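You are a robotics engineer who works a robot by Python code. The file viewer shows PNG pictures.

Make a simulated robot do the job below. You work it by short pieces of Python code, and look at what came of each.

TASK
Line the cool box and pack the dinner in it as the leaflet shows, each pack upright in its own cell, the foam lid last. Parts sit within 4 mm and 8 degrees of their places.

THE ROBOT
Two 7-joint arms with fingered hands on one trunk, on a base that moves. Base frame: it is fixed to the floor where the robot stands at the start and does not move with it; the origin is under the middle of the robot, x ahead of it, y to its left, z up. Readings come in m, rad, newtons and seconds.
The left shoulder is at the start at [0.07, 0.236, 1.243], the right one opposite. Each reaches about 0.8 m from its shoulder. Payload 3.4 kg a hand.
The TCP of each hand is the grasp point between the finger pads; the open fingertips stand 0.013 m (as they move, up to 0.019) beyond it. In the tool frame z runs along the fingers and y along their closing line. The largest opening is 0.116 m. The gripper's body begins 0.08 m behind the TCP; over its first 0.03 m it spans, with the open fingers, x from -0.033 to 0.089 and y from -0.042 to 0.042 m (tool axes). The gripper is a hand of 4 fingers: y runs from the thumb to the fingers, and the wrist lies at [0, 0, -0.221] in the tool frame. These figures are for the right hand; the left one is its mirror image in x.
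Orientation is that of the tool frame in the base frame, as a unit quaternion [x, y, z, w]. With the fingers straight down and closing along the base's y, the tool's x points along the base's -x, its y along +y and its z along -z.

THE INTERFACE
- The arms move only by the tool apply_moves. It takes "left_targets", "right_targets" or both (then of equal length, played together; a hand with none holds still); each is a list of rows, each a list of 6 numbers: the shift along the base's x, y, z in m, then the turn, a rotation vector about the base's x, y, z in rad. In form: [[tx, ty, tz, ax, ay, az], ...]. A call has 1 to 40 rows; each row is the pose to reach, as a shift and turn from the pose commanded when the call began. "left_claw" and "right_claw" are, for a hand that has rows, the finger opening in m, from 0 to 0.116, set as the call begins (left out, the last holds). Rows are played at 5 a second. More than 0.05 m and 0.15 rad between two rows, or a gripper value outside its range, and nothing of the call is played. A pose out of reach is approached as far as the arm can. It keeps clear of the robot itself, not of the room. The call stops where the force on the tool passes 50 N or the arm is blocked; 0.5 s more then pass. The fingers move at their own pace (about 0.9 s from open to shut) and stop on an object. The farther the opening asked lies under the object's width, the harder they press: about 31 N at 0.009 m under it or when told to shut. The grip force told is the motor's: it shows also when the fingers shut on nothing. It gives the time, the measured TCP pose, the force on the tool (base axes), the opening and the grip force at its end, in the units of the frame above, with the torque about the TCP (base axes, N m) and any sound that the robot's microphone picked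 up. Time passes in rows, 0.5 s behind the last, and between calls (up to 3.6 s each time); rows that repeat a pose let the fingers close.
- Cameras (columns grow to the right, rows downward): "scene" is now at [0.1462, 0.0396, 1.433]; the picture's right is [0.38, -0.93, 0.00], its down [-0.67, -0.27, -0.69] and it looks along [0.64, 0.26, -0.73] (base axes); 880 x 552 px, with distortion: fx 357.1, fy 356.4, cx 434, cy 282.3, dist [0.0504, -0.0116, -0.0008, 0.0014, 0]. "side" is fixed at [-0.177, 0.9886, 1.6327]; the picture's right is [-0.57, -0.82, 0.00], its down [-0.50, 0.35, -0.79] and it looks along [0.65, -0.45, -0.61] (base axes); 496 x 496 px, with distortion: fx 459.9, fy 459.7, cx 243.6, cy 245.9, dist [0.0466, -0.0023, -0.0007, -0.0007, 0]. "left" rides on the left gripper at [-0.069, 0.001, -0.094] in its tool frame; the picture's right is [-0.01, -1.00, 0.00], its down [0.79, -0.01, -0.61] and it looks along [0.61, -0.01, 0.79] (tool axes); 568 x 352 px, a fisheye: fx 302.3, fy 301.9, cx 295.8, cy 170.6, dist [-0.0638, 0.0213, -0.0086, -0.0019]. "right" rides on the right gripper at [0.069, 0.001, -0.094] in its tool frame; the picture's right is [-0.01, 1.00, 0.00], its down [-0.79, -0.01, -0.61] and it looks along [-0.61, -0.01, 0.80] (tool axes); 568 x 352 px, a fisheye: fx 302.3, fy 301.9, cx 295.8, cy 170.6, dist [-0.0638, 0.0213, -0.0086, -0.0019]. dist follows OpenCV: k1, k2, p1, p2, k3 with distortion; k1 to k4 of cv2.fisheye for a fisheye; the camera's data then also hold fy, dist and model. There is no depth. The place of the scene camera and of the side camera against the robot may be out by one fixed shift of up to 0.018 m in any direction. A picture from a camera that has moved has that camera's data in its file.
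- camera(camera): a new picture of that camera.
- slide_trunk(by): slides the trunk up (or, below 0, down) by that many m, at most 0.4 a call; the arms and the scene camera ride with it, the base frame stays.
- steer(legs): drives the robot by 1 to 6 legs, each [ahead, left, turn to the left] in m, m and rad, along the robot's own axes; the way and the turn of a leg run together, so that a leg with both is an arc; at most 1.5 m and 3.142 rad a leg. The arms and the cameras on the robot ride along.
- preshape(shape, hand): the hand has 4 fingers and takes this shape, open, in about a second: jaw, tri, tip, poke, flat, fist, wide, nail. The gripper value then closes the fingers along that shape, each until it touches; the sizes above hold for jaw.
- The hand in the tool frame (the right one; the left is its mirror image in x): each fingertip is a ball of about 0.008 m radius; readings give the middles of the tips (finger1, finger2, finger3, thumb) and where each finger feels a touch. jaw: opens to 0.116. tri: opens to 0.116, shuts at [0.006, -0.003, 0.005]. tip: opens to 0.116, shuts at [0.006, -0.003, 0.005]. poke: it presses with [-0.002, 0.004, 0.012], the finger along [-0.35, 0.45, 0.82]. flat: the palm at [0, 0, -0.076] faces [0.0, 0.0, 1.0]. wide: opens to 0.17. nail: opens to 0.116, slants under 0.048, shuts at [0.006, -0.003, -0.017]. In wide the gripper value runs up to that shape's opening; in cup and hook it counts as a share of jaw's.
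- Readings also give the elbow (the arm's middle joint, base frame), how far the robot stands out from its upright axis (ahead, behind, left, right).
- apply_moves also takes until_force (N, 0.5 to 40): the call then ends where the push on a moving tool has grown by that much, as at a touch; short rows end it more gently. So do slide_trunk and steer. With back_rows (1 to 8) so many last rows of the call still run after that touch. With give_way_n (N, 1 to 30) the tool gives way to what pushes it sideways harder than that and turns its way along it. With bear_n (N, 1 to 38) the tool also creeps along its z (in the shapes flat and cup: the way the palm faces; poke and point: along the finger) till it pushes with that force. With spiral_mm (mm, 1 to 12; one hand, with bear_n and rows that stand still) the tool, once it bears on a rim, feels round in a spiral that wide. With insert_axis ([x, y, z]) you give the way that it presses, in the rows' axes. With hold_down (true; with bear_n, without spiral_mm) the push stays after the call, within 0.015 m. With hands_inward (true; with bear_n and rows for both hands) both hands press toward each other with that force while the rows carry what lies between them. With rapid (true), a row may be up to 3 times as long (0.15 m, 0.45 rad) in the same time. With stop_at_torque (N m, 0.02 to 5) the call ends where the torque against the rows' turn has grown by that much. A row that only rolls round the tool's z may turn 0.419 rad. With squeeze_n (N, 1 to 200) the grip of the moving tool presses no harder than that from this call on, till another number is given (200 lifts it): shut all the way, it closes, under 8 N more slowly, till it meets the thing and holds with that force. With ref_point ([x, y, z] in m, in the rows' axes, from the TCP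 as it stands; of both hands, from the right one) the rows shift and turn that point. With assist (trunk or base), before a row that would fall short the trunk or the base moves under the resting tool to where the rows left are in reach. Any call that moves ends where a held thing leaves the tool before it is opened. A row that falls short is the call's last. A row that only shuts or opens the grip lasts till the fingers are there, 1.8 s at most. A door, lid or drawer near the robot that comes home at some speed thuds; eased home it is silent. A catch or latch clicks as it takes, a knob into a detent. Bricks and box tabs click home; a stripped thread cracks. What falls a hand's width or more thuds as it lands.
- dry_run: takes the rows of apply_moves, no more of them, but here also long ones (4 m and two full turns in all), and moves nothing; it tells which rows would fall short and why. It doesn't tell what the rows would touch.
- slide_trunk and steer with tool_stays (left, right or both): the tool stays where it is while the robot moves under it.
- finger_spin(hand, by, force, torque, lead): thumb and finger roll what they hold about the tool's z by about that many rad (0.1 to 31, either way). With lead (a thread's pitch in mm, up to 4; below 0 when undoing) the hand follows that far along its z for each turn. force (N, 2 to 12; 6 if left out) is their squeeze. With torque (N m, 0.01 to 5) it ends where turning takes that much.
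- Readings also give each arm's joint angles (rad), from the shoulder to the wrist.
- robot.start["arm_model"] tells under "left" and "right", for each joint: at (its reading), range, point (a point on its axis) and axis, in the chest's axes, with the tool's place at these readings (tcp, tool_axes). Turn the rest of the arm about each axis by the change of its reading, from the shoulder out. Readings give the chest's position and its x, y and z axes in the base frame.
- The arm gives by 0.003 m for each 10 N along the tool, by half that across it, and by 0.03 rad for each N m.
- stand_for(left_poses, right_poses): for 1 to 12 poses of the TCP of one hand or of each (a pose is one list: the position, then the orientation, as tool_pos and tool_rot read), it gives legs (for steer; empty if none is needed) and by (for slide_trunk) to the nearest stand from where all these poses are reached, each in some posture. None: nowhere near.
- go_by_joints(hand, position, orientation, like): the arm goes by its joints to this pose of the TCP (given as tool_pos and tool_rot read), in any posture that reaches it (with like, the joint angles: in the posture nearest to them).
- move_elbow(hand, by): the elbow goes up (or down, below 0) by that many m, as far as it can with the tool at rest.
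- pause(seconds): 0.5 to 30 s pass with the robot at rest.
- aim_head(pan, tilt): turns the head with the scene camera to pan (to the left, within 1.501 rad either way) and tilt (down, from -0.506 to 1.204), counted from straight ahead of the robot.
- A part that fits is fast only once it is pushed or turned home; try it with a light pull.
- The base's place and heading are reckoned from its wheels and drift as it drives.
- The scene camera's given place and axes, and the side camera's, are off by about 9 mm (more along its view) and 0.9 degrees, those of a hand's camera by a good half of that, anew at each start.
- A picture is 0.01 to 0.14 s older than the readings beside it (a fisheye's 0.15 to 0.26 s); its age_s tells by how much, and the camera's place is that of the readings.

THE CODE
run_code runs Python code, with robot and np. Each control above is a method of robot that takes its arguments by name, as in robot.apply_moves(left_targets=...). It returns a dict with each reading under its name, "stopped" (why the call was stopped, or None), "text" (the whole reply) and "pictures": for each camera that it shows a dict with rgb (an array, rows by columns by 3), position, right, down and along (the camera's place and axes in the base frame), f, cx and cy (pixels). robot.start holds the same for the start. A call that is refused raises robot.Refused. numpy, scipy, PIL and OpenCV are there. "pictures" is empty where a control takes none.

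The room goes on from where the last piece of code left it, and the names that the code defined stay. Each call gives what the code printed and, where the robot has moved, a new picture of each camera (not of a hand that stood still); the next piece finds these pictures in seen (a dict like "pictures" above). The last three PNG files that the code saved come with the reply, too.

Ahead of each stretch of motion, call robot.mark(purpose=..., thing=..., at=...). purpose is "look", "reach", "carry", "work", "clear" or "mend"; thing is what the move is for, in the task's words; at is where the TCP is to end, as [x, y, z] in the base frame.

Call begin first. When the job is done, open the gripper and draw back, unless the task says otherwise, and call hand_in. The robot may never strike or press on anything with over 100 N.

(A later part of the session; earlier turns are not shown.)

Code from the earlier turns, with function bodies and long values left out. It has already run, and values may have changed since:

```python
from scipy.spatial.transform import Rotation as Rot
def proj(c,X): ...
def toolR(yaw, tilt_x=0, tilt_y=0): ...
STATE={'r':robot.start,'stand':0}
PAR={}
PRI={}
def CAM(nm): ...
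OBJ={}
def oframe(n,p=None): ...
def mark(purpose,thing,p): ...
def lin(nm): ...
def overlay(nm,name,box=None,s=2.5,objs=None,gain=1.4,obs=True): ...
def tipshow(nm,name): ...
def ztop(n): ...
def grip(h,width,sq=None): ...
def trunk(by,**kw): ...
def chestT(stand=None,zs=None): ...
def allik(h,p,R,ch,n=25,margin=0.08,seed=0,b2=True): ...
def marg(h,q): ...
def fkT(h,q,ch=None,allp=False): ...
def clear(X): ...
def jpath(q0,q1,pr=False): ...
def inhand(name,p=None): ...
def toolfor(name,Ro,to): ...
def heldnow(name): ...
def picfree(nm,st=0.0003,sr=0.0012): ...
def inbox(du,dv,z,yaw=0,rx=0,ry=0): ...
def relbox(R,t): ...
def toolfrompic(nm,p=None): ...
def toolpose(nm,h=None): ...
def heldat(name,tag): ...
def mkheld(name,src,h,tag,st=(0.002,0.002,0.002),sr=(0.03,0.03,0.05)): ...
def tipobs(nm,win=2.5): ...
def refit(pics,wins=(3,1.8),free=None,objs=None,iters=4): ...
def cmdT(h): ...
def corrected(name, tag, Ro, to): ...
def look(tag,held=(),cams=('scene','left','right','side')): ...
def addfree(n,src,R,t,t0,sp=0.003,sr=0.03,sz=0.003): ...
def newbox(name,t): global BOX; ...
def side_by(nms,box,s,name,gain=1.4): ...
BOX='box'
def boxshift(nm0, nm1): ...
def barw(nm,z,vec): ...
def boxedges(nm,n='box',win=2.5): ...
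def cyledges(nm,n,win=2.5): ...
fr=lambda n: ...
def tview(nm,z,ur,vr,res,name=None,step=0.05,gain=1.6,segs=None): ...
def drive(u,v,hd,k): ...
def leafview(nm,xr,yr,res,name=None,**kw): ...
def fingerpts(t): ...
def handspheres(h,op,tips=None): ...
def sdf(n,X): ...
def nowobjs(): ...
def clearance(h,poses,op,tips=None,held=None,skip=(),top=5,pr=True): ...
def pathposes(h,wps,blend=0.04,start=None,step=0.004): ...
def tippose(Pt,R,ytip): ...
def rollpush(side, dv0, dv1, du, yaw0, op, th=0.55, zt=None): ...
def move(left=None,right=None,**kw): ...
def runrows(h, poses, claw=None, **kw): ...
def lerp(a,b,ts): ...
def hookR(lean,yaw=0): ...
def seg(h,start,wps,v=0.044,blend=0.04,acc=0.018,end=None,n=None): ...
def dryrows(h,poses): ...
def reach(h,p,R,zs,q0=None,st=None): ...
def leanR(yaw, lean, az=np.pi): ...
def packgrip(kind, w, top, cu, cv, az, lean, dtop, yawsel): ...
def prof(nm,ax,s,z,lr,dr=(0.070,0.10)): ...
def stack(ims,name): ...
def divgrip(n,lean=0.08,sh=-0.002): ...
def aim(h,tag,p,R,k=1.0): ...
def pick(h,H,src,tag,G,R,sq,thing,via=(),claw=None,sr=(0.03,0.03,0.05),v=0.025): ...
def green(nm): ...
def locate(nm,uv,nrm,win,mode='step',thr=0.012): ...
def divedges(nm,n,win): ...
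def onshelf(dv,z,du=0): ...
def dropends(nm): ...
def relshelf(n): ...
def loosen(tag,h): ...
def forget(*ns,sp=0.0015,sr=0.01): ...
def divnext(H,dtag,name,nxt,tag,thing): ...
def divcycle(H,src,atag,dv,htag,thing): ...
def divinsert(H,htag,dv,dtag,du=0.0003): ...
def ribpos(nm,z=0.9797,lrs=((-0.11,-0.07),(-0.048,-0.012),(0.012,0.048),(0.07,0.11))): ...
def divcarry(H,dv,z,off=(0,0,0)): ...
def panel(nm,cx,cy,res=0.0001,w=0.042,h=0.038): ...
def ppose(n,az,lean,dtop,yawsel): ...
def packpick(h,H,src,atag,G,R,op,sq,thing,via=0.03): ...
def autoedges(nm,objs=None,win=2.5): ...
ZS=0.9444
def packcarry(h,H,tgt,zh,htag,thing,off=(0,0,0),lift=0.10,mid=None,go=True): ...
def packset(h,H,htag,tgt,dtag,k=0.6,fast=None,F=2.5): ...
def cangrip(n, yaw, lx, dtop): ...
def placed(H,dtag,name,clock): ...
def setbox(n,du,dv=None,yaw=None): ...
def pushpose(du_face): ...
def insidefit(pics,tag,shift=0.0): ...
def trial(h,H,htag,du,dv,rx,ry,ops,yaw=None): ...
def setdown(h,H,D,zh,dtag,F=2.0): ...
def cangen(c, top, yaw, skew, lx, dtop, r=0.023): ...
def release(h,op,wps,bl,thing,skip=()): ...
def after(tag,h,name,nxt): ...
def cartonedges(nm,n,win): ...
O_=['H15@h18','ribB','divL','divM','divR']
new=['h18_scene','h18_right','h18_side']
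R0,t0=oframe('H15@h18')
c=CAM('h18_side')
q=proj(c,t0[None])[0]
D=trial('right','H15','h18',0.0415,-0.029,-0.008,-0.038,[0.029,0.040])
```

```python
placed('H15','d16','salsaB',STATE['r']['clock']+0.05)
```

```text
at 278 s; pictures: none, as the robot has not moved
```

```python
def whatif(h,src,G,R,du,dv,yaw,rx=0,ry=0):
    Ro,to=oframe(src); Rt,tt=inbox(du,dv,ZS,yaw,rx,ry); M=Rt@Ro.T
    return tt+M@(G-to),Rot.from_matrix(M)*R
def virt(name,src,du,dv,yaw=0):
    R,t=inbox(du,dv,ZS,yaw); addfree(name,src,R,t,0)
def unvirt(*names):
    for n in names:
        OBJ.pop(n,None)
        for k in [k for k in PAR if k.startswith(n+'.')]: PAR.pop(k); PRI.pop(k,None)
cz=1.2987
# corn
G,R=cangrip('corn',0.46,0.32,0.016)
for du in(-0.0418,):
    A=whatif('left','corn',G,R,du,0.029,-0.46); print('corn',np.round(A[0],4)); clearance('left',[A],0.029,top=5); clearance('left',[A],0.040,top=5)
virt('vcorn','corn',-0.0418,0.029)
cy=PAR['cream.yaw']
for lean in(0.25,0.32):
  for dtop in(0.005,0.008):
    G,R,w=ppose('cream',cy-np.pi/2,lean,dtop,1); print('cream lean',lean,'dtop',dtop,'w',round(w,4),np.round(G,4))
    clearance('right',[(G+[0,0,z],R) for z in(0,0.02,0.04)],w+0.018,top=4)
    A=whatif('right','cream',G,R,-0.0408,0.087,np.pi/2); clearance('right',[A],w,top=5); clearance('right',[A],w+0.008,top=5)
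    Q=reach('right',A[0],A[1],cz); print(None if Q is None else np.round(Q[:3],2))
unvirt('vcorn')
```

```text
corn [0.5319 0.1376 0.9949]
  clear mm: divM -0.8 divL -0.3 linF 0.7 box 8.2 ribB 19.5
  clear mm: divL -2.5 divM -2.5 linF 0.5 box 8.1 ribB 19.5
cream lean 0.25 dtop 0.005 w 0.0408 [ 0.5989 -0.2631  0.9654]
  clear mm: cream 7.2 bean 7.9 tray 35.7 cheese 57.3
  clear mm: linF 1.7 linL 1.7 divL 6.2 tomatoB 7.4 ribB 7.5
  clear mm: linF -0.7 linL 1.9 ribB 4.2 divL 5.5 tomatoB 5.8
[[ 1.88  0.03 -2.19  1.5  -0.9   1.11  1.14]
 [ 1.42  0.2  -1.64  1.5  -1.47  1.52  1.31]
 [ 1.61  0.16 -1.87  1.5  -1.26  1.35  1.27]]
cream lean 0.25 dtop 0.008 w 0.0408 [ 0.5989 -0.2631  0.9624]
  clear mm: cream 7.2 bean 7.9 tray 32.7 cheese 56.8
  clear mm: linF 0.8 linL 1.1 divL 3.9 ribB 5.3 tomatoB 5.5
  clear mm: linF -1.6 linL 1.2 ribB 2.0 divL 3.3 tomatoB 4.1
[[ 1.87  0.03 -2.19  1.5  -0.9   1.11  1.14]
 [ 1.41  0.2  -1.65  1.5  -1.48  1.52  1.31]
 [ 1.61  0.16 -1.87  1.5  -1.26  1.34  1.27]]
cream lean 0.32 dtop 0.005 w 0.0419 [ 0.599  -0.2634  0.9632]
  clear mm: cream 7.0 bean 7.8 tray 31.0 cheese 58.5
  clear mm: linL 1.1 tomatoB 2.3 divL 3.1 linF 3.1 ribB 4.3
  clear mm: linF 0.6 ribB 1.0 linL 1.1 tomatoB 1.1 divL 2.4
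[[ 1.84  0.01 -2.19  1.42 -0.83  1.17  1.07]
 [ 1.4   0.17 -1.63  1.42 -1.42  1.55  1.25]
 [ 1.58  0.14 -1.86  1.42 -1.2   1.39  1.21]]
cream lean 0.32 dtop 0.008 w 0.0419 [ 0.599  -0.2634  0.9602]
  clear mm: cream 6.9 bean 7.8 tray 28.0 cheese 58.1
  clear mm: tomatoB -0.2 linL 1.1 divL 1.4 ribB 1.8 linF 2.5
  clear mm: ribB -1.3 tomatoB -0.8 linF 0.0 divL 0.9 linL 1.1
[[ 1.83  0.01 -2.19  1.42 -0.83  1.17  1.07]
 [ 1.39  0.17 -1.64  1.42 -1.43  1.55  1.25]
 [ 1.58  0.14 -1.86  1.42 -1.21  1.39  1.21]]
at 278 s; pictures: none, as the robot has not moved
```

```python
print(cmdT('left')[0],cmdT('left')[1].as_euler('xyz'),STATE['r']['left_opening'])
for lx in(0.20,0.26,0.32):
  for dtop in(0.009,0.011,0.013):
    G,R=cangrip('corn',0.46,lx,dtop)
    Q=reach('left',G,R,cz)
    A=whatif('left','corn',G,R,-0.0410,0.029,-0.46); print('lx',lx,'dtop',dtop,'hi tip depth %.4f'%(dtop-0.019*np.sin(lx)),'reach',None if Q is None else np.round(Q[0],2))
    clearance('left',[A],0.029,top=4); clearance('left',[A],0.040,top=4)
```

```text
[0.7551 0.6751 1.0131] [-3.1416  0.32   -2.6816] 0.0305
lx 0.2 dtop 0.009 hi tip depth 0.0052 reach [ 1.51  0.67 -2.17  0.51 -1.07  1.04 -1.34]
  clear mm: divM 7.4 divL 7.7 linF 8.3 box 16.9
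  clear mm: divL 6.7 divM 6.7 linF 8.3 box 16.9
lx 0.2 dtop 0.011 hi tip depth 0.0072 reach [ 1.5   0.67 -2.17  0.5  -1.07  1.04 -1.35]
  clear mm: divM 5.5 divL 5.8 linF 7.8 box 16.5
  clear mm: divL 4.7 divM 4.7 linF 7.9 box 16.5
lx 0.2 dtop 0.013 hi tip depth 0.0092 reach [ 1.5   0.66 -2.16  0.49 -1.06  1.03 -1.35]
  clear mm: divM 3.7 divL 4.0 linF 6.9 box 16.3
  clear mm: divL 2.7 divM 2.7 linF 7.2 box 16.2
lx 0.26 dtop 0.009 hi tip depth 0.0041 reach [ 1.58  0.76 -2.2   0.72 -1.16  0.93 -1.23]
  clear mm: linF 6.3 divM 6.4 divL 6.6 box 14.1
  clear mm: divL 5.5 divM 5.6 linF 6.3 box 14.0
lx 0.26 dtop 0.011 hi tip depth 0.0061 reach [ 1.57  0.76 -2.2   0.71 -1.16  0.93 -1.23]
  clear mm: divM 4.5 divL 4.8 linF 5.2 box 13.8
  clear mm: divL 3.5 divM 3.6 linF 5.6 box 13.7
lx 0.26 dtop 0.013 hi tip depth 0.0081 reach [ 1.57  0.76 -2.2   0.71 -1.15  0.92 -1.23]
  clear mm: divM 2.7 divL 3.0 linF 4.4 box 13.1
  clear mm: divL 1.5 divM 1.6 linF 4.6 box 13.2
lx 0.32 dtop 0.009 hi tip depth 0.0030 reach [ 1.62  0.82 -2.24  0.86 -1.25  0.84 -1.12]
  clear mm: linF 3.7 divM 5.3 divL 5.6 box 11.3
  clear mm: linF 4.1 divL 4.5 divM 4.5 box 11.3
lx 0.32 dtop 0.011 hi tip depth 0.0050 reach [ 1.62  0.82 -2.24  0.85 -1.25  0.84 -1.12]
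  clear mm: linF 2.8 divM 3.5 divL 3.8 box 10.4
  clear mm: divL 2.5 divM 2.5 linF 3.0 box 10.5
lx 0.32 dtop 0.013 hi tip depth 0.0070 reach [ 1.61  0.82 -2.24  0.85 -1.24  0.83 -1.12]
  clear mm: divM 1.7 linF 2.1 divL 2.1 box 9.7
  clear mm: divL 0.5 divM 0.5 linF 2.1 box 9.7
at 278 s; pictures: none, as the robot has not moved
```

```python
def boxgen(n,yaw,skew,lx,dtop,w=0.042):
    R=Rot.from_euler('z',yaw)*Rot.from_rotvec([-skew,0,0])*Rot.from_rotvec([0,-lx,0])*toolR(0)
    y=(w/2+0.0065)/np.cos(skew); hi=y*abs(np.sin(skew))+0.019*abs(np.sin(lx)); t=oframe(n)[1]
    return np.array([t[0],t[1],ztop(n)-dtop-hi])-R.apply([0,0,0.005]),R,2*y-0.016
virt('vcorn','corn',-0.0418,0.029)
for skew,lx,dtop in[(-0.27,0,0.005),(-0.27,0.05,0.005),(-0.29,0.05,0.0045),(-0.30,0.08,0.004)]:
    G,R,w=boxgen('cream',cy,skew,lx,dtop); print('cream',skew,lx,dtop,round(w,4))
    clearance('right',[(G+[0,0,z],R) for z in(0,0.02,0.04)],w+0.018,top=4)
    A=whatif('right','cream',G,R,-0.0405,0.0865,np.pi/2); clearance('right',[A],w,top=6); clearance('right',[A],w+0.007,top=6)
virt('vcream','cream',-0.0418,0.087)
for dtop in(0.005,0.007):
  for lx in(0,):
    G,R,w=boxgen('cheese',PAR['cheese.yaw'],0,lx,dtop); print('cheese',lx,dtop,round(w,4))
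    clearance('right',[(G+[0,0,z],R) for z in(0,0.02,0.04)],w+0.018,top=4)
    A=whatif('right','cheese',G,R,-0.0418,-0.0295,0); clearance('right',[A],w,top=6); clearance('right',[A],w+0.007,top=6)
for skew,lx,dtop in[(-0.29,0,0.005)]:
    G,R,w=boxgen('cheese',PAR['cheese.yaw'],skew,lx,dtop); print('cheese along u',skew,lx,dtop,round(w,4))
    clearance('right',[(G+[0,0,z],R) for z in(0,0.02,0.04)],w+0.018,top=4)
    A=whatif('right','cheese',G,R,-0.0405,-0.029,np.pi/2); clearance('right',[A],w,top=6); clearance('right',[A],w+0.007,top=6)
virt('vcheese','cheese',-0.0418,-0.029)
for skew,lx,dtop in[(-0.27,0,0.005),(-0.29,-0.05,0.005)]:
    G,R,w=cangen(oframe('bean')[1],ztop('bean'),0.6,skew,lx,dtop); print('bean',skew,lx,dtop,round(w,4))
    A=whatif('right','bean',G,R,-0.0405,-0.0865,np.pi/2-0.6); clearance('right',[A],w,top=6); clearance('right',[A],0.040,top=6)
unvirt('vcorn','vcream','vcheese')
```

```text
cream -0.27 0 0.005 0.0411
  clear mm: cream 7.2 bean 7.9 tray 34.4 cheese 57.7
  clear mm: linL 1.8 linF 2.4 divL 5.0 tomatoB 6.0 ribB 6.5 box 10.6
  clear mm: linF 0.3 linL 1.9 ribB 3.5 divL 4.3 tomatoB 4.8 box 9.1
cream -0.27 0.05 0.005 0.0411
  clear mm: cream 6.9 bean 8.0 tray 32.5 cheese 58.2
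  clear mm: linF 1.6 divL 3.6 linL 3.8 tomatoB 5.3 ribB 5.3 milkB 8.8
  clear mm: linF -0.6 ribB 2.5 divL 2.9 linL 3.9 tomatoB 4.0 box 8.4
cream -0.29 0.05 0.0045 0.0414
  clear mm: cream 6.9 bean 8.0 tray 31.7 cheese 58.6
  clear mm: linF 2.2 divL 3.1 linL 3.7 tomatoB 4.2 ribB 4.8 milkB 8.1
  clear mm: linF 0.0 ribB 2.0 divL 2.4 tomatoB 2.9 linL 3.7 milkB 8.0
cream -0.3 0.08 0.004 0.0416
  clear mm: cream 6.6 bean 8.1 tray 30.4 cheese 59.0
  clear mm: linF 2.1 divL 2.3 tomatoB 3.2 ribB 3.9 linL 4.5 milkB 6.3
  clear mm: linF -0.1 ribB 1.1 divL 1.7 tomatoB 2.0 linL 4.5 milkB 6.3
cheese 0 0.005 0.039
  clear mm: cheese 7.5 box 38.9 linR 43.7 cream 49.4
  clear mm: vcorn 3.0 linF 13.4 divR 17.5 divM 17.7 ribB 24.7 box 25.0
  clear mm: vcorn 0.7 linF 13.4 divR 17.5 divM 17.7 ribB 24.6 box 25.0
cheese 0 0.007 0.039
  clear mm: cheese 7.5 box 38.9 linR 43.7 cream 48.6
  clear mm: vcorn 2.0 linF 13.3 divR 15.5 divM 15.7 ribB 23.2 box 24.9
  clear mm: vcorn -0.1 linF 13.3 divR 15.5 divM 15.7 ribB 23.2 box 25.0
cheese along u -0.29 0 0.005 0.0414
  clear mm: cheese 7.1 cream 30.0 tray 33.0 box 52.7
  clear mm: linF 2.8 salsaB 3.1 divR 3.8 divM 4.3 ribB 5.9 milkB 9.3
  clear mm: linF 0.7 salsaB 1.8 ribB 3.0 divR 3.0 divM 3.6 milkB 8.7
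bean -0.27 0 0.005 0.0308
  clear mm: noodleB 0.9 linR 1.9 divR 4.9 linF 4.9 vcheese 9.0 ribB 9.6
  clear mm: noodleB -0.3 linR 1.9 linF 2.2 divR 4.0 ribB 6.1 vcheese 10.0
bean -0.29 -0.05 0.005 0.0311
  clear mm: noodleB -2.1 divR 2.9 linR 3.8 linF 4.6 ribB 7.3 vcheese 8.5
  clear mm: noodleB -3.2 linF 2.0 divR 2.1 linR 3.9 ribB 4.0 vcheese 9.7
at 278 s; pictures: none, as the robot has not moved
```

```python
Gc,Rc,wc=boxgen('cream',cy,-0.31,0.025,0.005)
p0,R0=cmdT('right')
wps=[(p0+[-0.004,0,0.045],R0),(p0+[-0.006,-0.01,0.085],R0),(np.array([Gc[0],Gc[1]+0.03,1.085]),Rc),(Gc+[0,0,0.055],Rc)]; bl=[0.015,0.03,0.04]
clearance('right',pathposes('right',wps,blend=bl),0.040,top=8)
rows=[cmdT('right')]+seg('right',cmdT('right'),wps,blend=bl,acc=0.009,end=0.012); print(len(rows),dryrows('right',rows))
```

```text
clear mm: salsaB 0.9 divR 2.1 linB 2.6 divM 3.6 ribB 3.9 milkB 9.1 noodleB 10.1 box 12.1
19 rows: every row is in reach
19 True
at 278 s; pictures: scene, side
```

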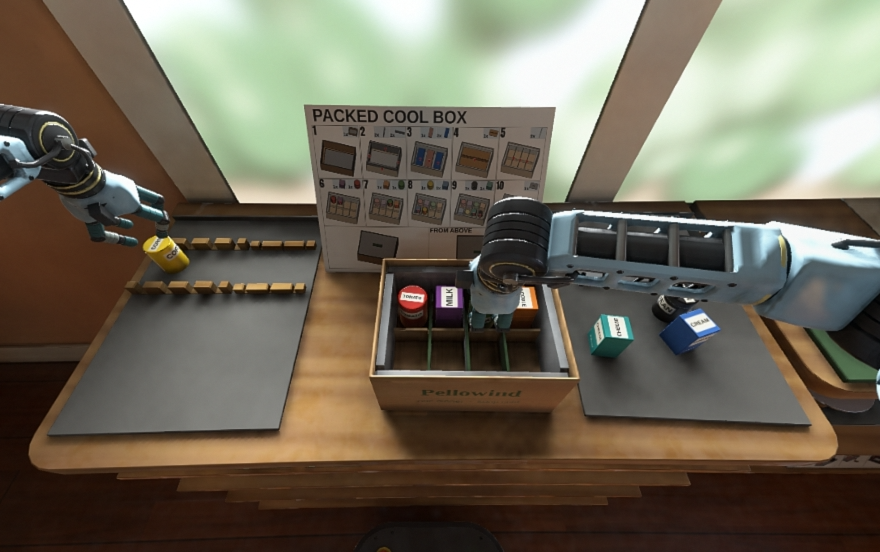

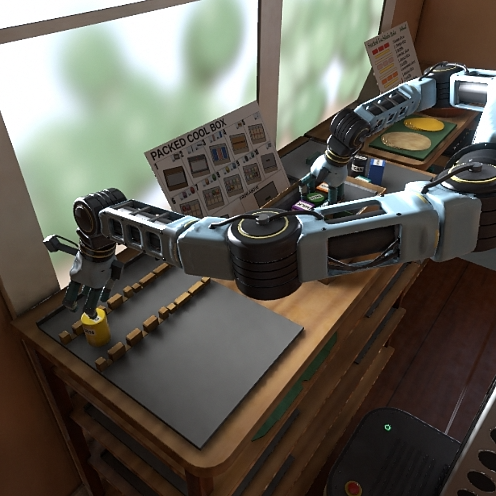

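```python
wps=[(p0+[-0.0008,0,0.045],R0),(p0+[-0.003,-0.01,0.085],R0),(np.array([Gc[0],Gc[1]+0.03,1.085]),Rc),(Gc+[0,0,0.055],Rc)]
r=release('right',0.040,wps,bl,'salsa')
after('a18','right','salsaB',('cream','bean','cheese'))
```

```text
clear mm: salsaB 1.2 divR 2.1 linB 2.6 divM 3.6 ribB 3.9 milkB 9.2
t=284.1 stopped=None
 right uvz=[ 0.5983 -0.263   1.0177] ypr=[ 0.3509 -0.0824  0.2926] F=[0.2, 0.3, -1.2] M=[0.0, 0.03, 0.02] open=0.0399 grip=0.0 q=[ 1.23  1.33 -1.38  1.41 -1.32  1.48  1.28] 
 chest z 1.3008 | right joints allow a turn about the tool's z of: [1.745, -4.189]
a18_scene 242 rms 0.34 | a18_right 156 rms 0.53 | a18_side 66 rms 0.54 | 
a18_scene 244 rms 0.31 | 
shelfB [ 0.5 -0.4] 0.005 | divL [-0.  57.5] -0.022 | divM [ 0.  -0.1] 0.003 | divR [ -0.3 -57.8] -0.002 | milkB [41.9 27.7] -0.014 | tomatoB [43.  86.4] 0.0 | noodleB [ 42.2 -87.4] -0.006 | salsaB [ 41.6 -28.3] 1.42 | 
rib [0.8 0.7 0.5 0.1]
cream [ 0.5985 -0.2619  0.9076] 0.354
bean [ 0.6567 -0.2623  0.9076] 0.0
cheese [ 0.5885 -0.1315  0.9076] -0.1
[-0.     -0.0008  0.0017]
at 284 s; pictures: scene, right, side, o.png, o2.png
```

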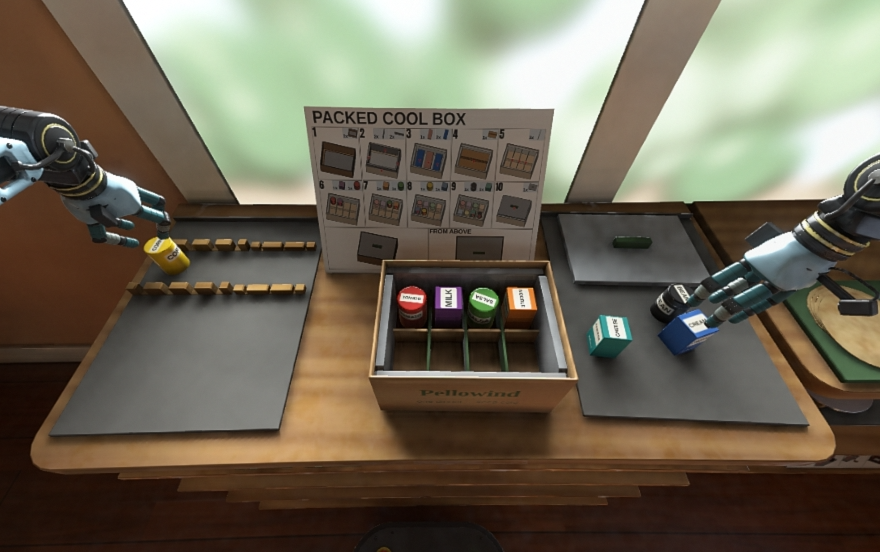

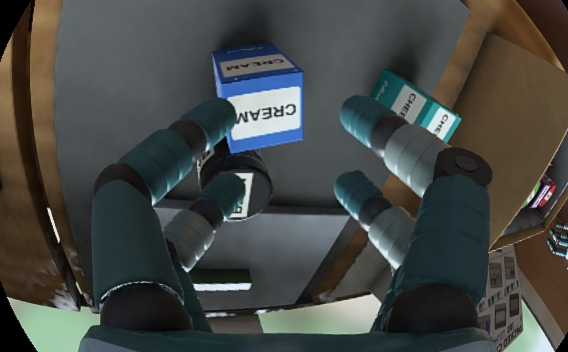

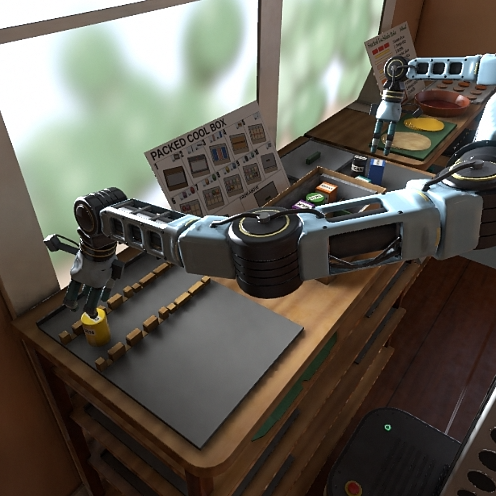

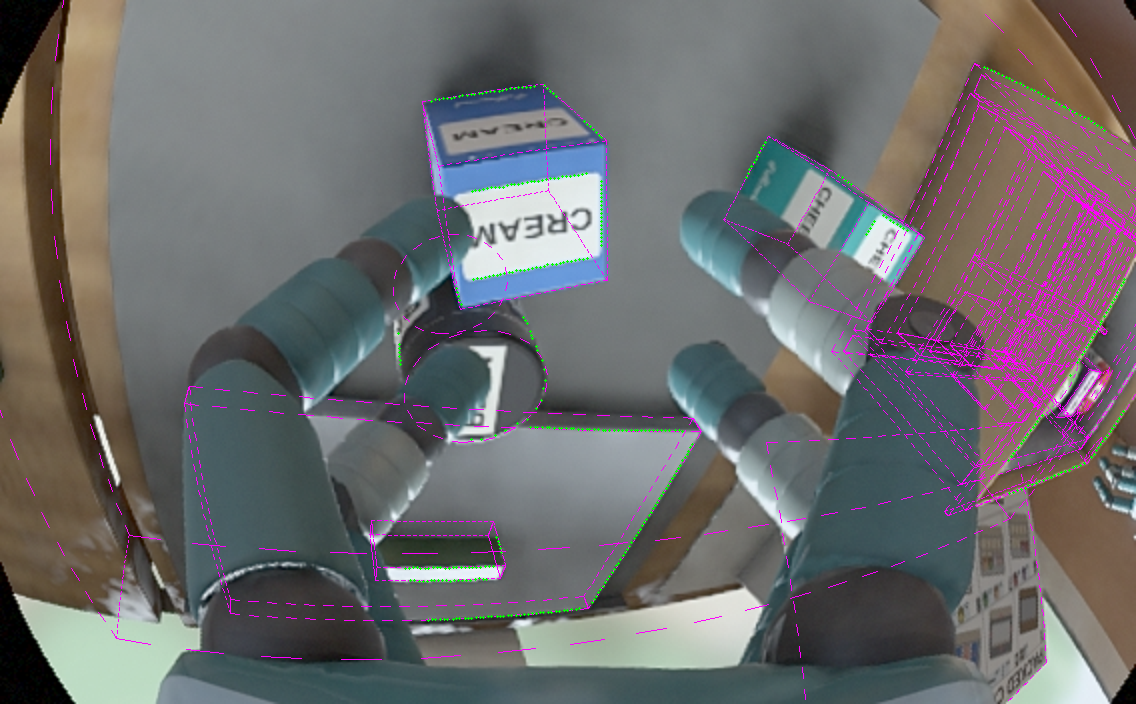

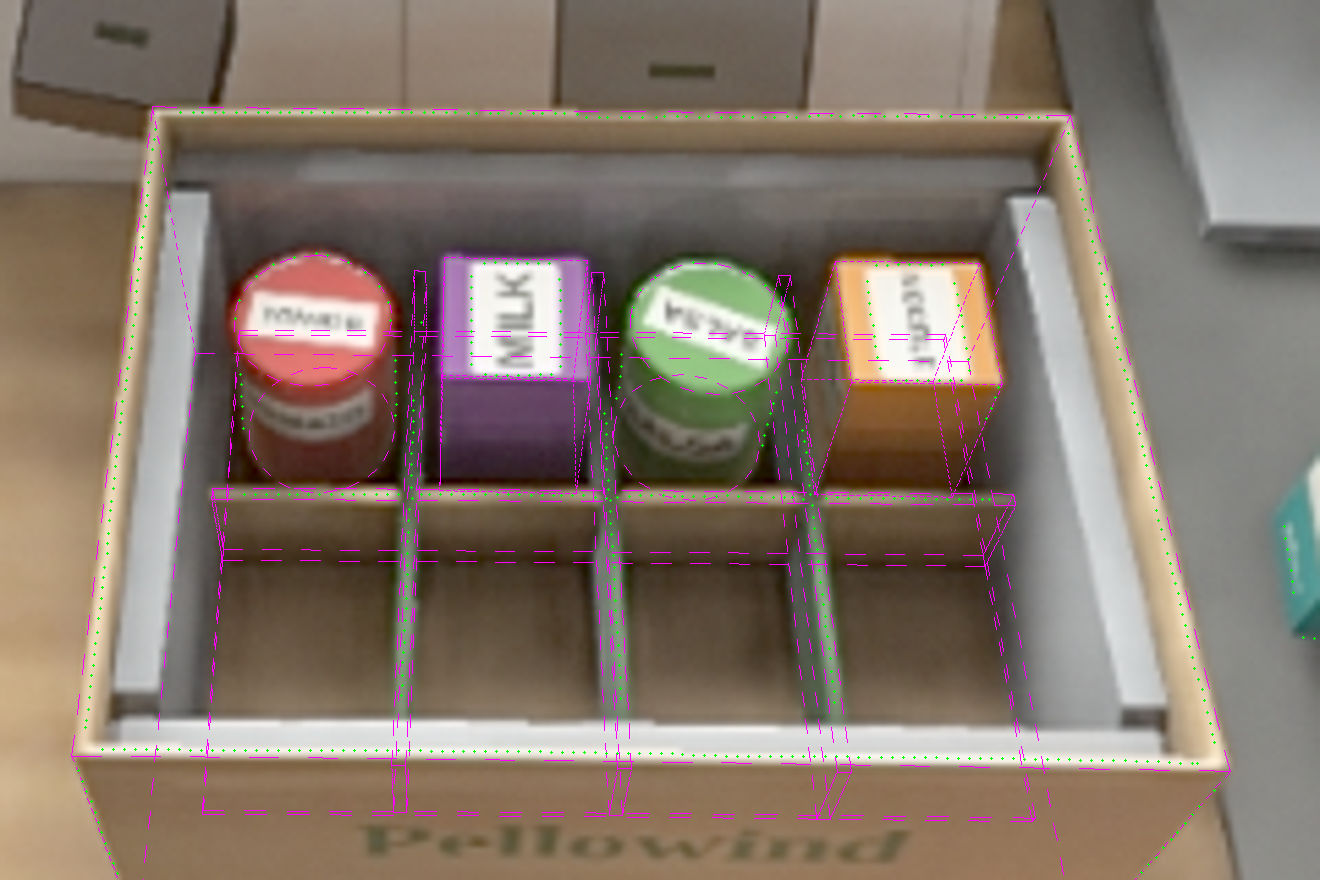

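```python
new=look('a19',cams=('left','scene')); loosen('a19','left')
refit(new,free=lambda n:n.startswith('a19_') or n.split('.')[0]=='corn')
print(oframe('corn')[1], cmdT('left')[0]-toolfrompic('a19_left')[0])
overlay('a19_left','o.png',s=2.2,obs=True,gain=1.6,objs=['corn','trL'] if 'trL' in OBJ else ['corn'])
G,R=cangrip('corn',0.46,0.26,0.011)
print(dryrows('left',seg('left',cmdT('left'),[(G+[0,0,0.03],R),(G,R)],v=0.022,blend=0.012)))
clearance('left',pathposes('left',[(G+[0,0,0.03],R),(G,R)],blend=0.012),0.048)
```

```text
a19_left 15 rms 0.28 | a19_scene 243 rms 0.32 | 
[0.7565 0.6759 0.9076] [0.0001 0.0015 0.0012]
4 rows: every row is in reach
True
  clear mm: corn 6.1 tray 37.9 trL 37.9 leaf 228.5 box 368.9
at 284 s; pictures: scene, side, o.png
```

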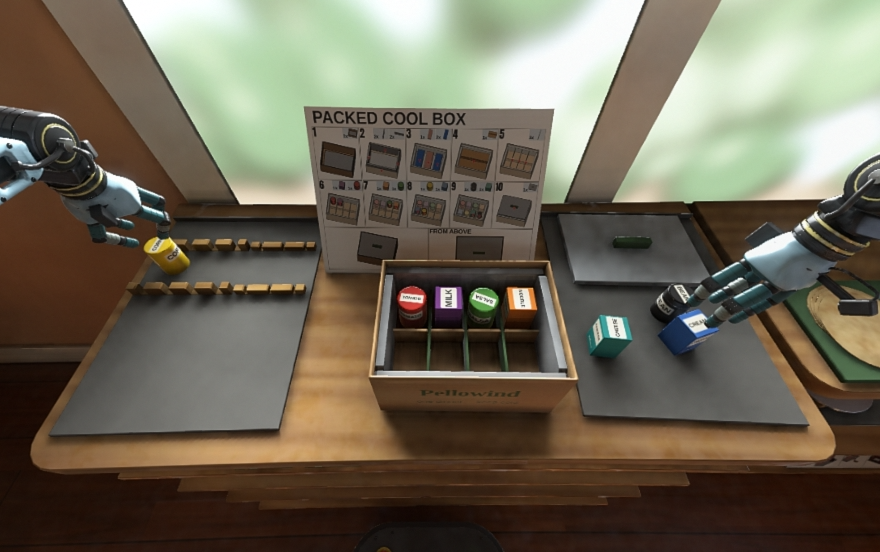

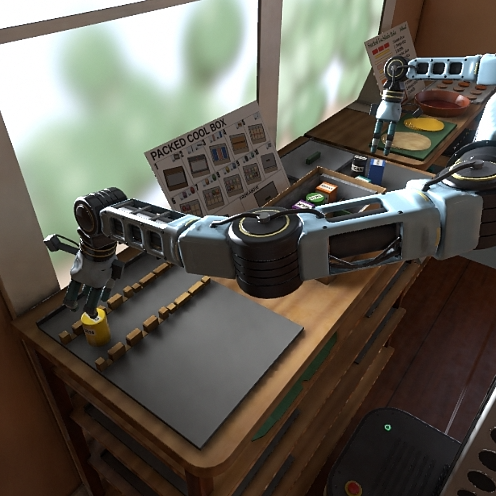

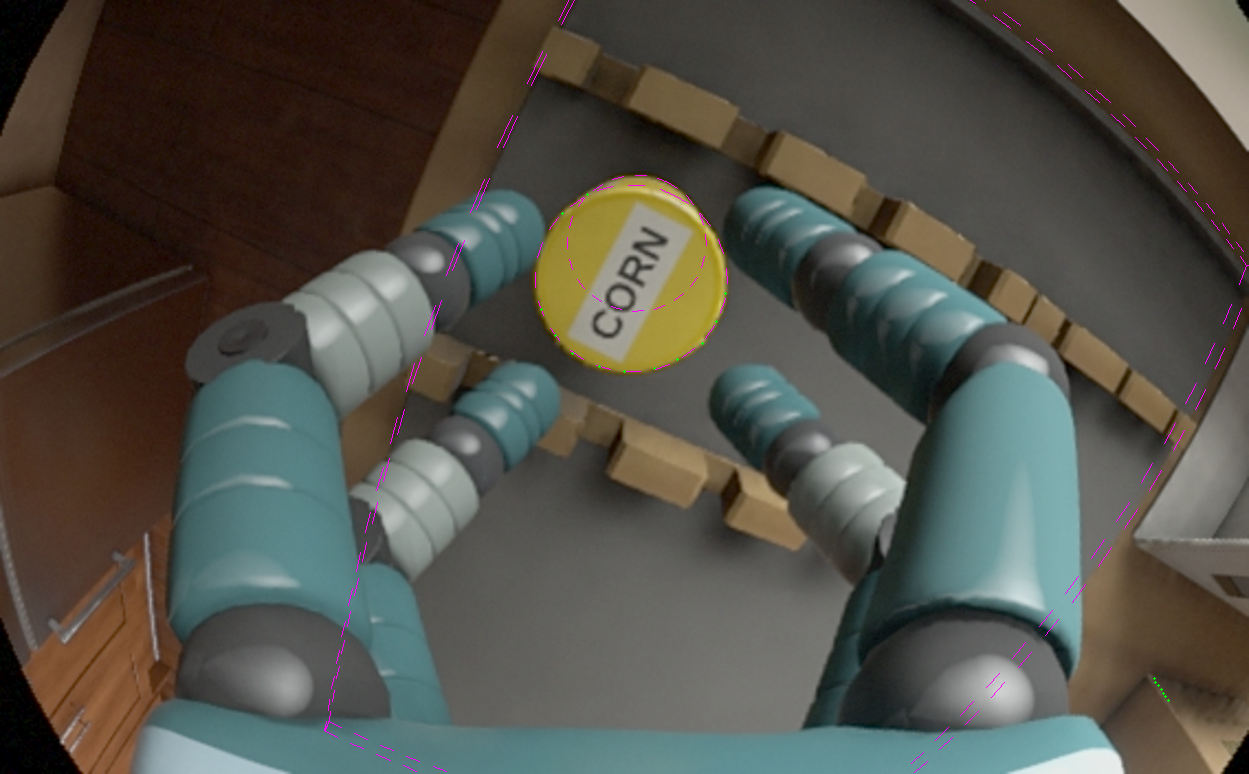

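```python
r=packpick('left','H16','corn','a19',G,R,0.048,9,'corn')
```

```text
clear mm: corn 6.1 tray 37.9 trL 37.9 leaf 228.5 box 368.9
t=285.4 stopped=None
 left uvz=[0.7565 0.6758 0.9652] ypr=[0.4562 0.2262 0.1096] F=[0.1, -0.4, 0.3] M=[-0.02, -0.01, 0.0] open=0.0477 grip=0.0 q=[ 1.3   0.82 -1.49  0.71 -1.69  1.11 -1.2 ] 
 chest z 1.3008 | left joints allow a turn about the tool's z of: [1.745, -4.189]
gH16_left 12 rms 0.81 | 
tcp in object [ 0.0007 -0.0004  0.0602]
t=286.7 stopped=None
 left uvz=[0.7565 0.6758 0.9649] ypr=[0.4562 0.2262 0.1096] F=[0.3, 0.3, 0.4] M=[-0.01, 0.01, 0.03] open=0.0293 grip=6.6 q=[ 1.3   0.82 -1.49  0.71 -1.69  1.11 -1.2 ] 
 chest z 1.3008 | left_mean force: [-0.26, 0.03, -0.1] ; left_touch: [[-0.0154, 0.0173, 0.0024], [0.0164, 0.018, 0.0048], [0.015, -0.0181, 0.0048], [-0.0149, -0.0162, 0.003]] ; right_mean force: [-0.07, -0.07, 0.02] ; left joints allow a turn about the tool's z of: [1.745, -4.189]
 tips [[-0.019, 0.0216, 0.0041], [0.0193, 0.0225, 0.005], [0.0186, -0.022, 0.0049], [-0.0194, -0.0204, 0.0039]]
qH16_left 12 rms 0.47 | qH16_scene 227 rms 0.32 | 
[('H16.dx', np.float64(-0.0005)), ('H16.ax', np.float64(0.0052)), ('H16.dy', np.float64(-0.0006)), ('H16.ay', np.float64(0.0097)), ('H16.dz', np.float64(0.001)), ('H16.az', np.float64(0.0004))]
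at 287 s; pictures: scene, left, side, o.png
```

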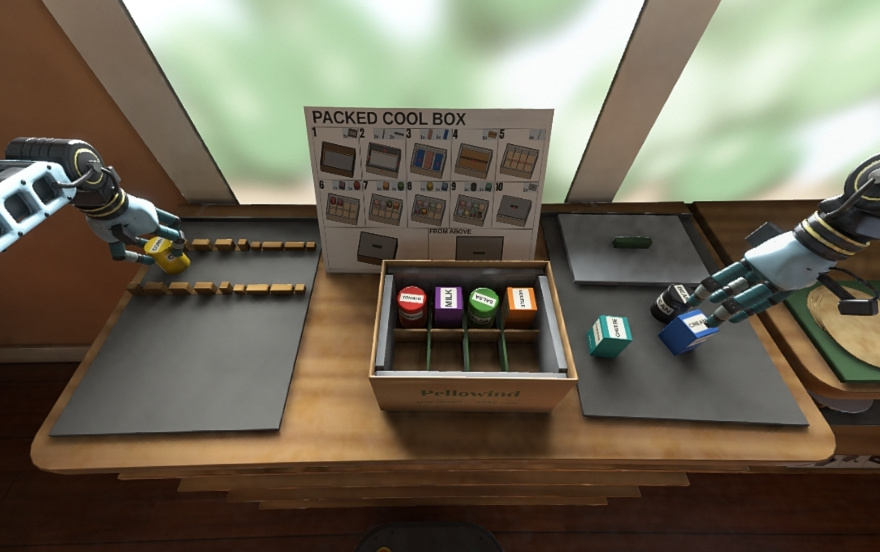

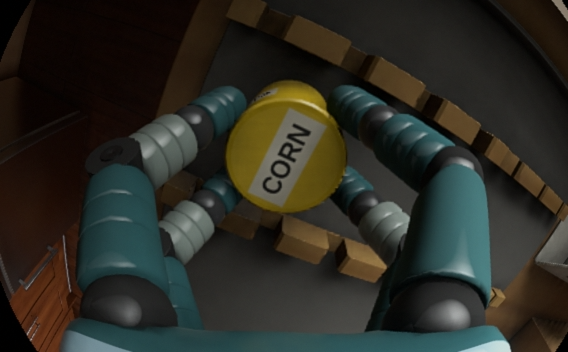

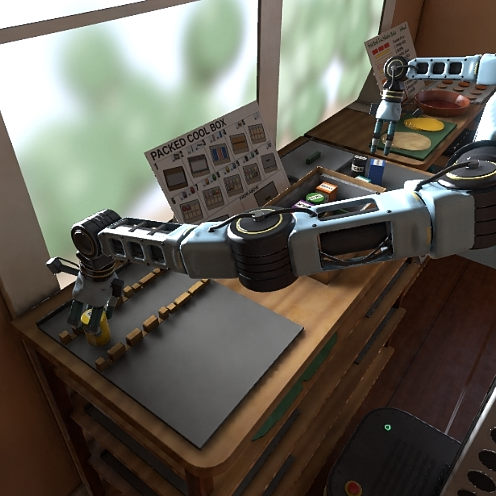

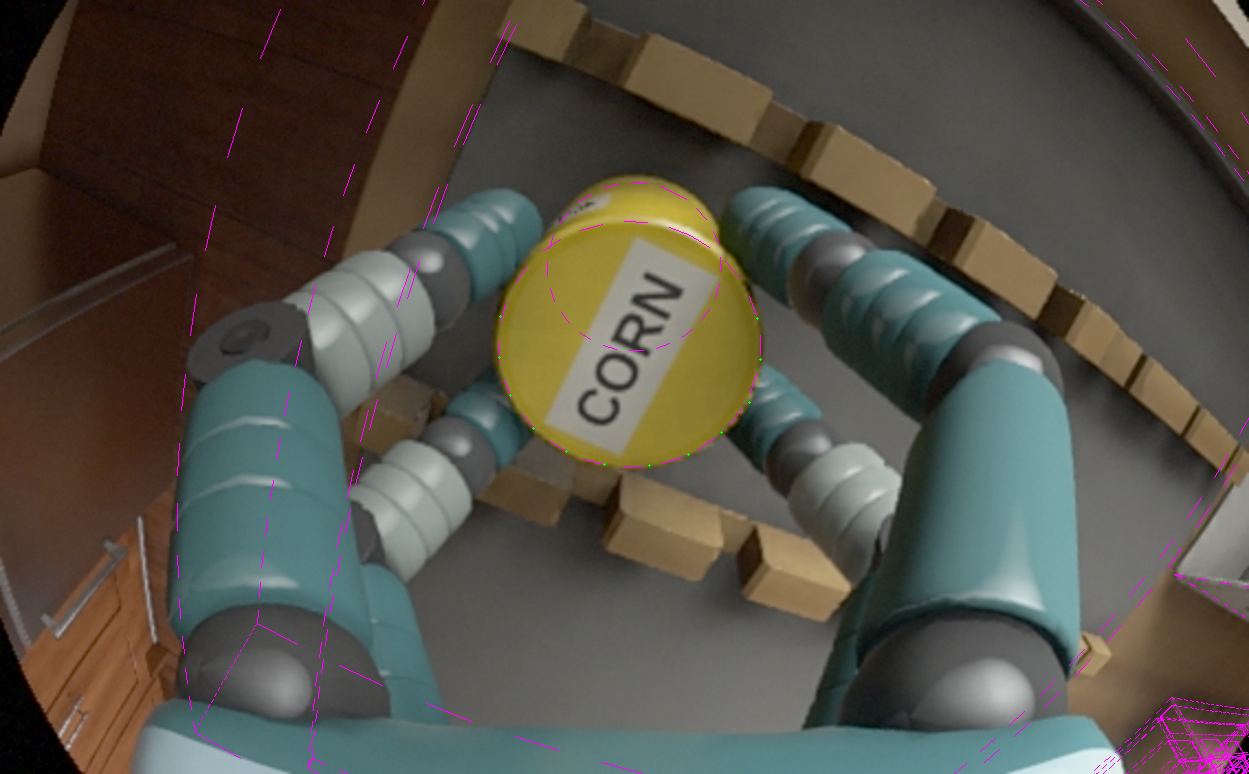

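```python
packcarry('left','H16',inbox(-0.041,0.029,ZS,-0.46),0.988,'h19','corn',off=np.array([-0.001,0.0025,0.0]),lift=0.09)
```

```text
clear mm: *tray -2.6 *trL -2.6 *divL 9.5 *divM 11.6 *linF 18.8 *ribB 19.6 linF 23.0 *box 28.3
22 rows: every row is in reach
t=292.3 stopped=None
 left uvz=[0.5335 0.1386 1.0469] ypr=[-0.001   0.2516 -0.0076] F=[0.0, 0.5, -0.4] M=[-0.01, 0.01, 0.03] open=0.0296 grip=8.9 q=[ 1.51  0.25 -1.63  1.95 -1.91  1.55  0.13] 
 chest z 1.2988 | left_touch: [[-0.0151, 0.0156, 0.0032], [0.0163, 0.0167, 0.0051], [0.0153, -0.0177, 0.0042], [-0.0156, -0.0168, 0.0025]] ; left joints allow a turn about the tool's z of: [3.142, -3.142]
h19_scene 154 rms 0.33 | h19_left 100 rms 0.51 | h19_side 32 rms 0.23 | 
[('H16.dx', np.float64(0.0008)), ('H16.ax', np.float64(-0.0037)), ('H16.dy', np.float64(-0.0007)), ('H16.ay', np.float64(0.0199)), ('H16.dz', np.float64(0.0031)), ('H16.az', np.float64(0.0005))]
(array([-0.0418,  0.0279,  0.9887]), array([-0.0078,  0.0208, -0.4599])) [-0.0003  0.003   0.0014]
at 292 s; pictures: scene, left, side, o.png, o2.png
```

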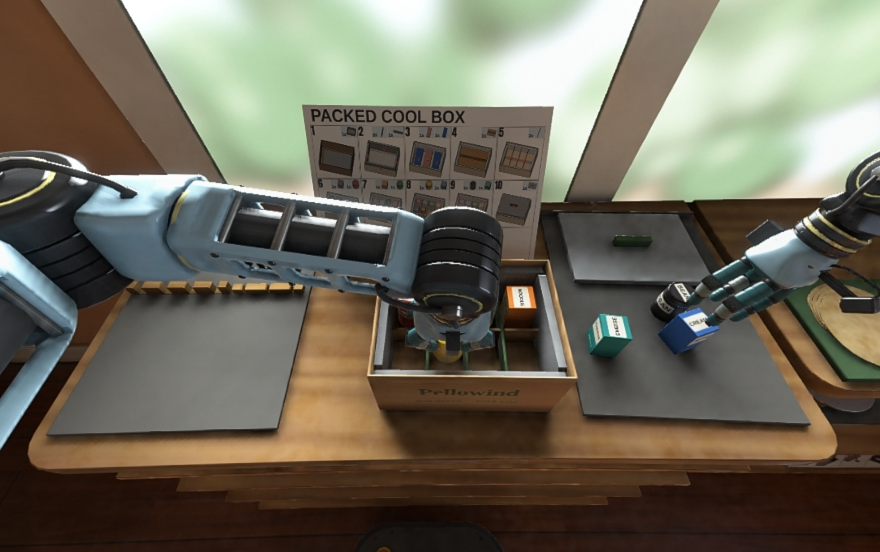

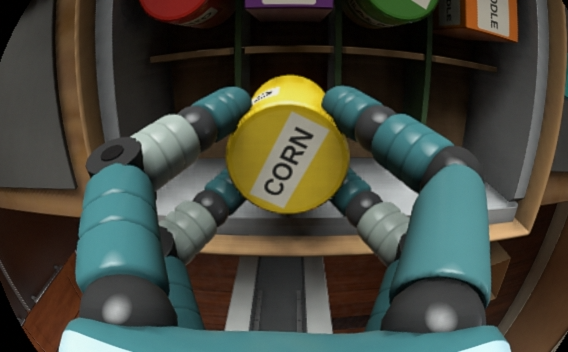

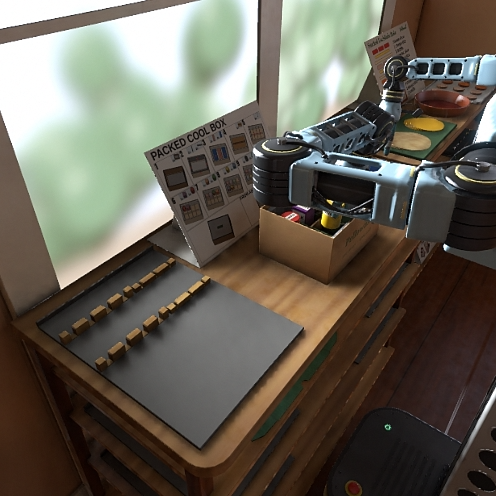

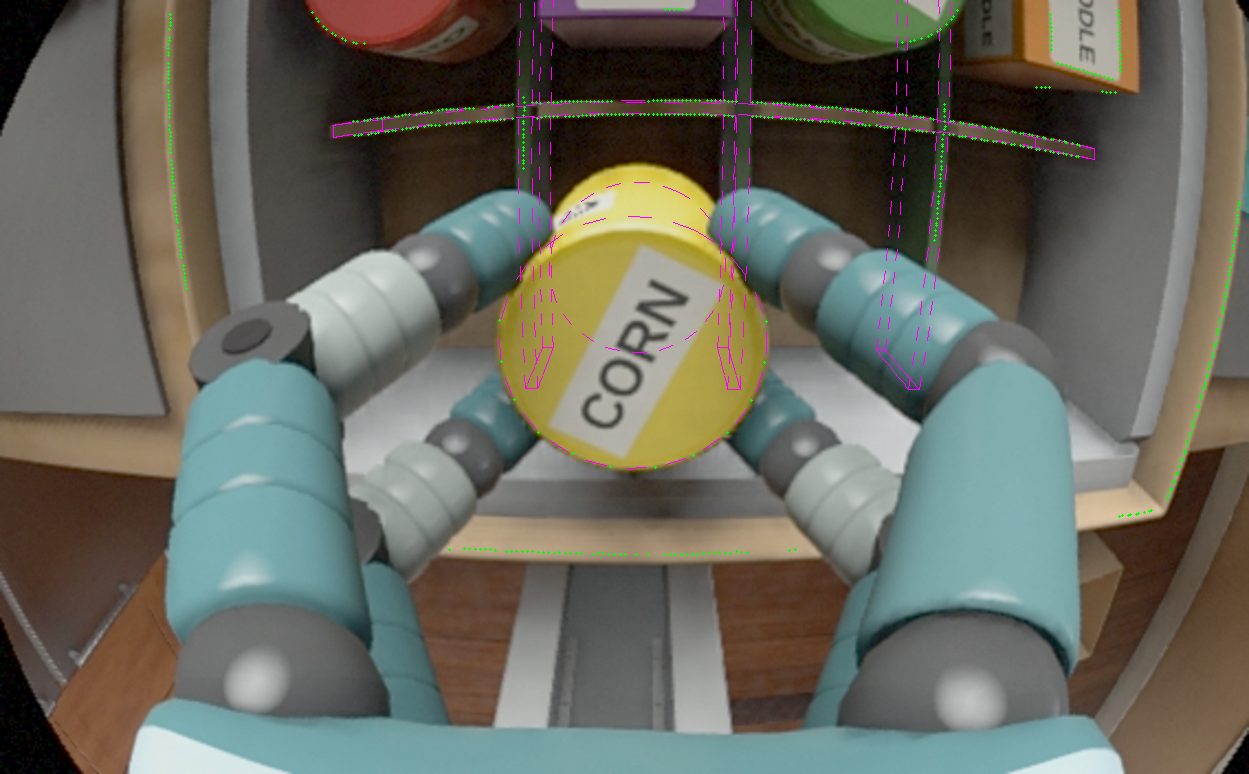

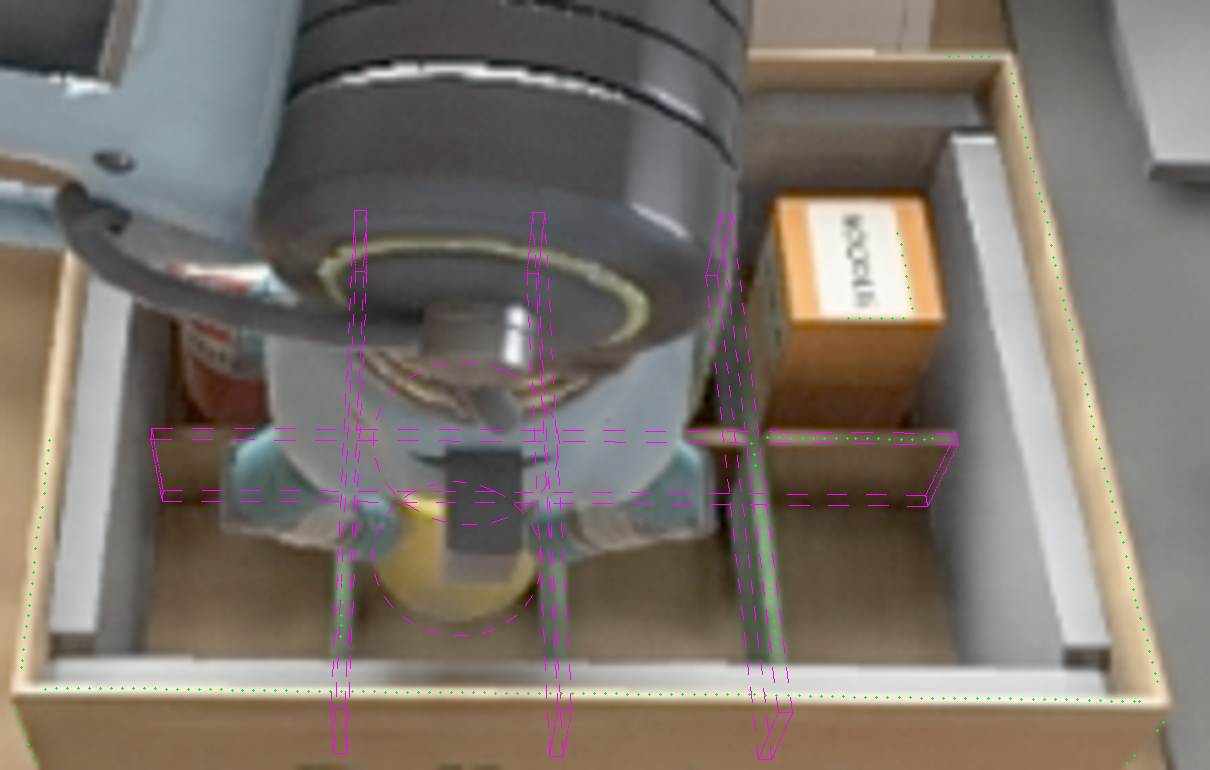

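```python
overlay('h19_left','o.png',box=(215,60,365,225),s=7,obs=False,objs=[],gain=1.0)
```

```text
at 292 s; pictures: o.png
```

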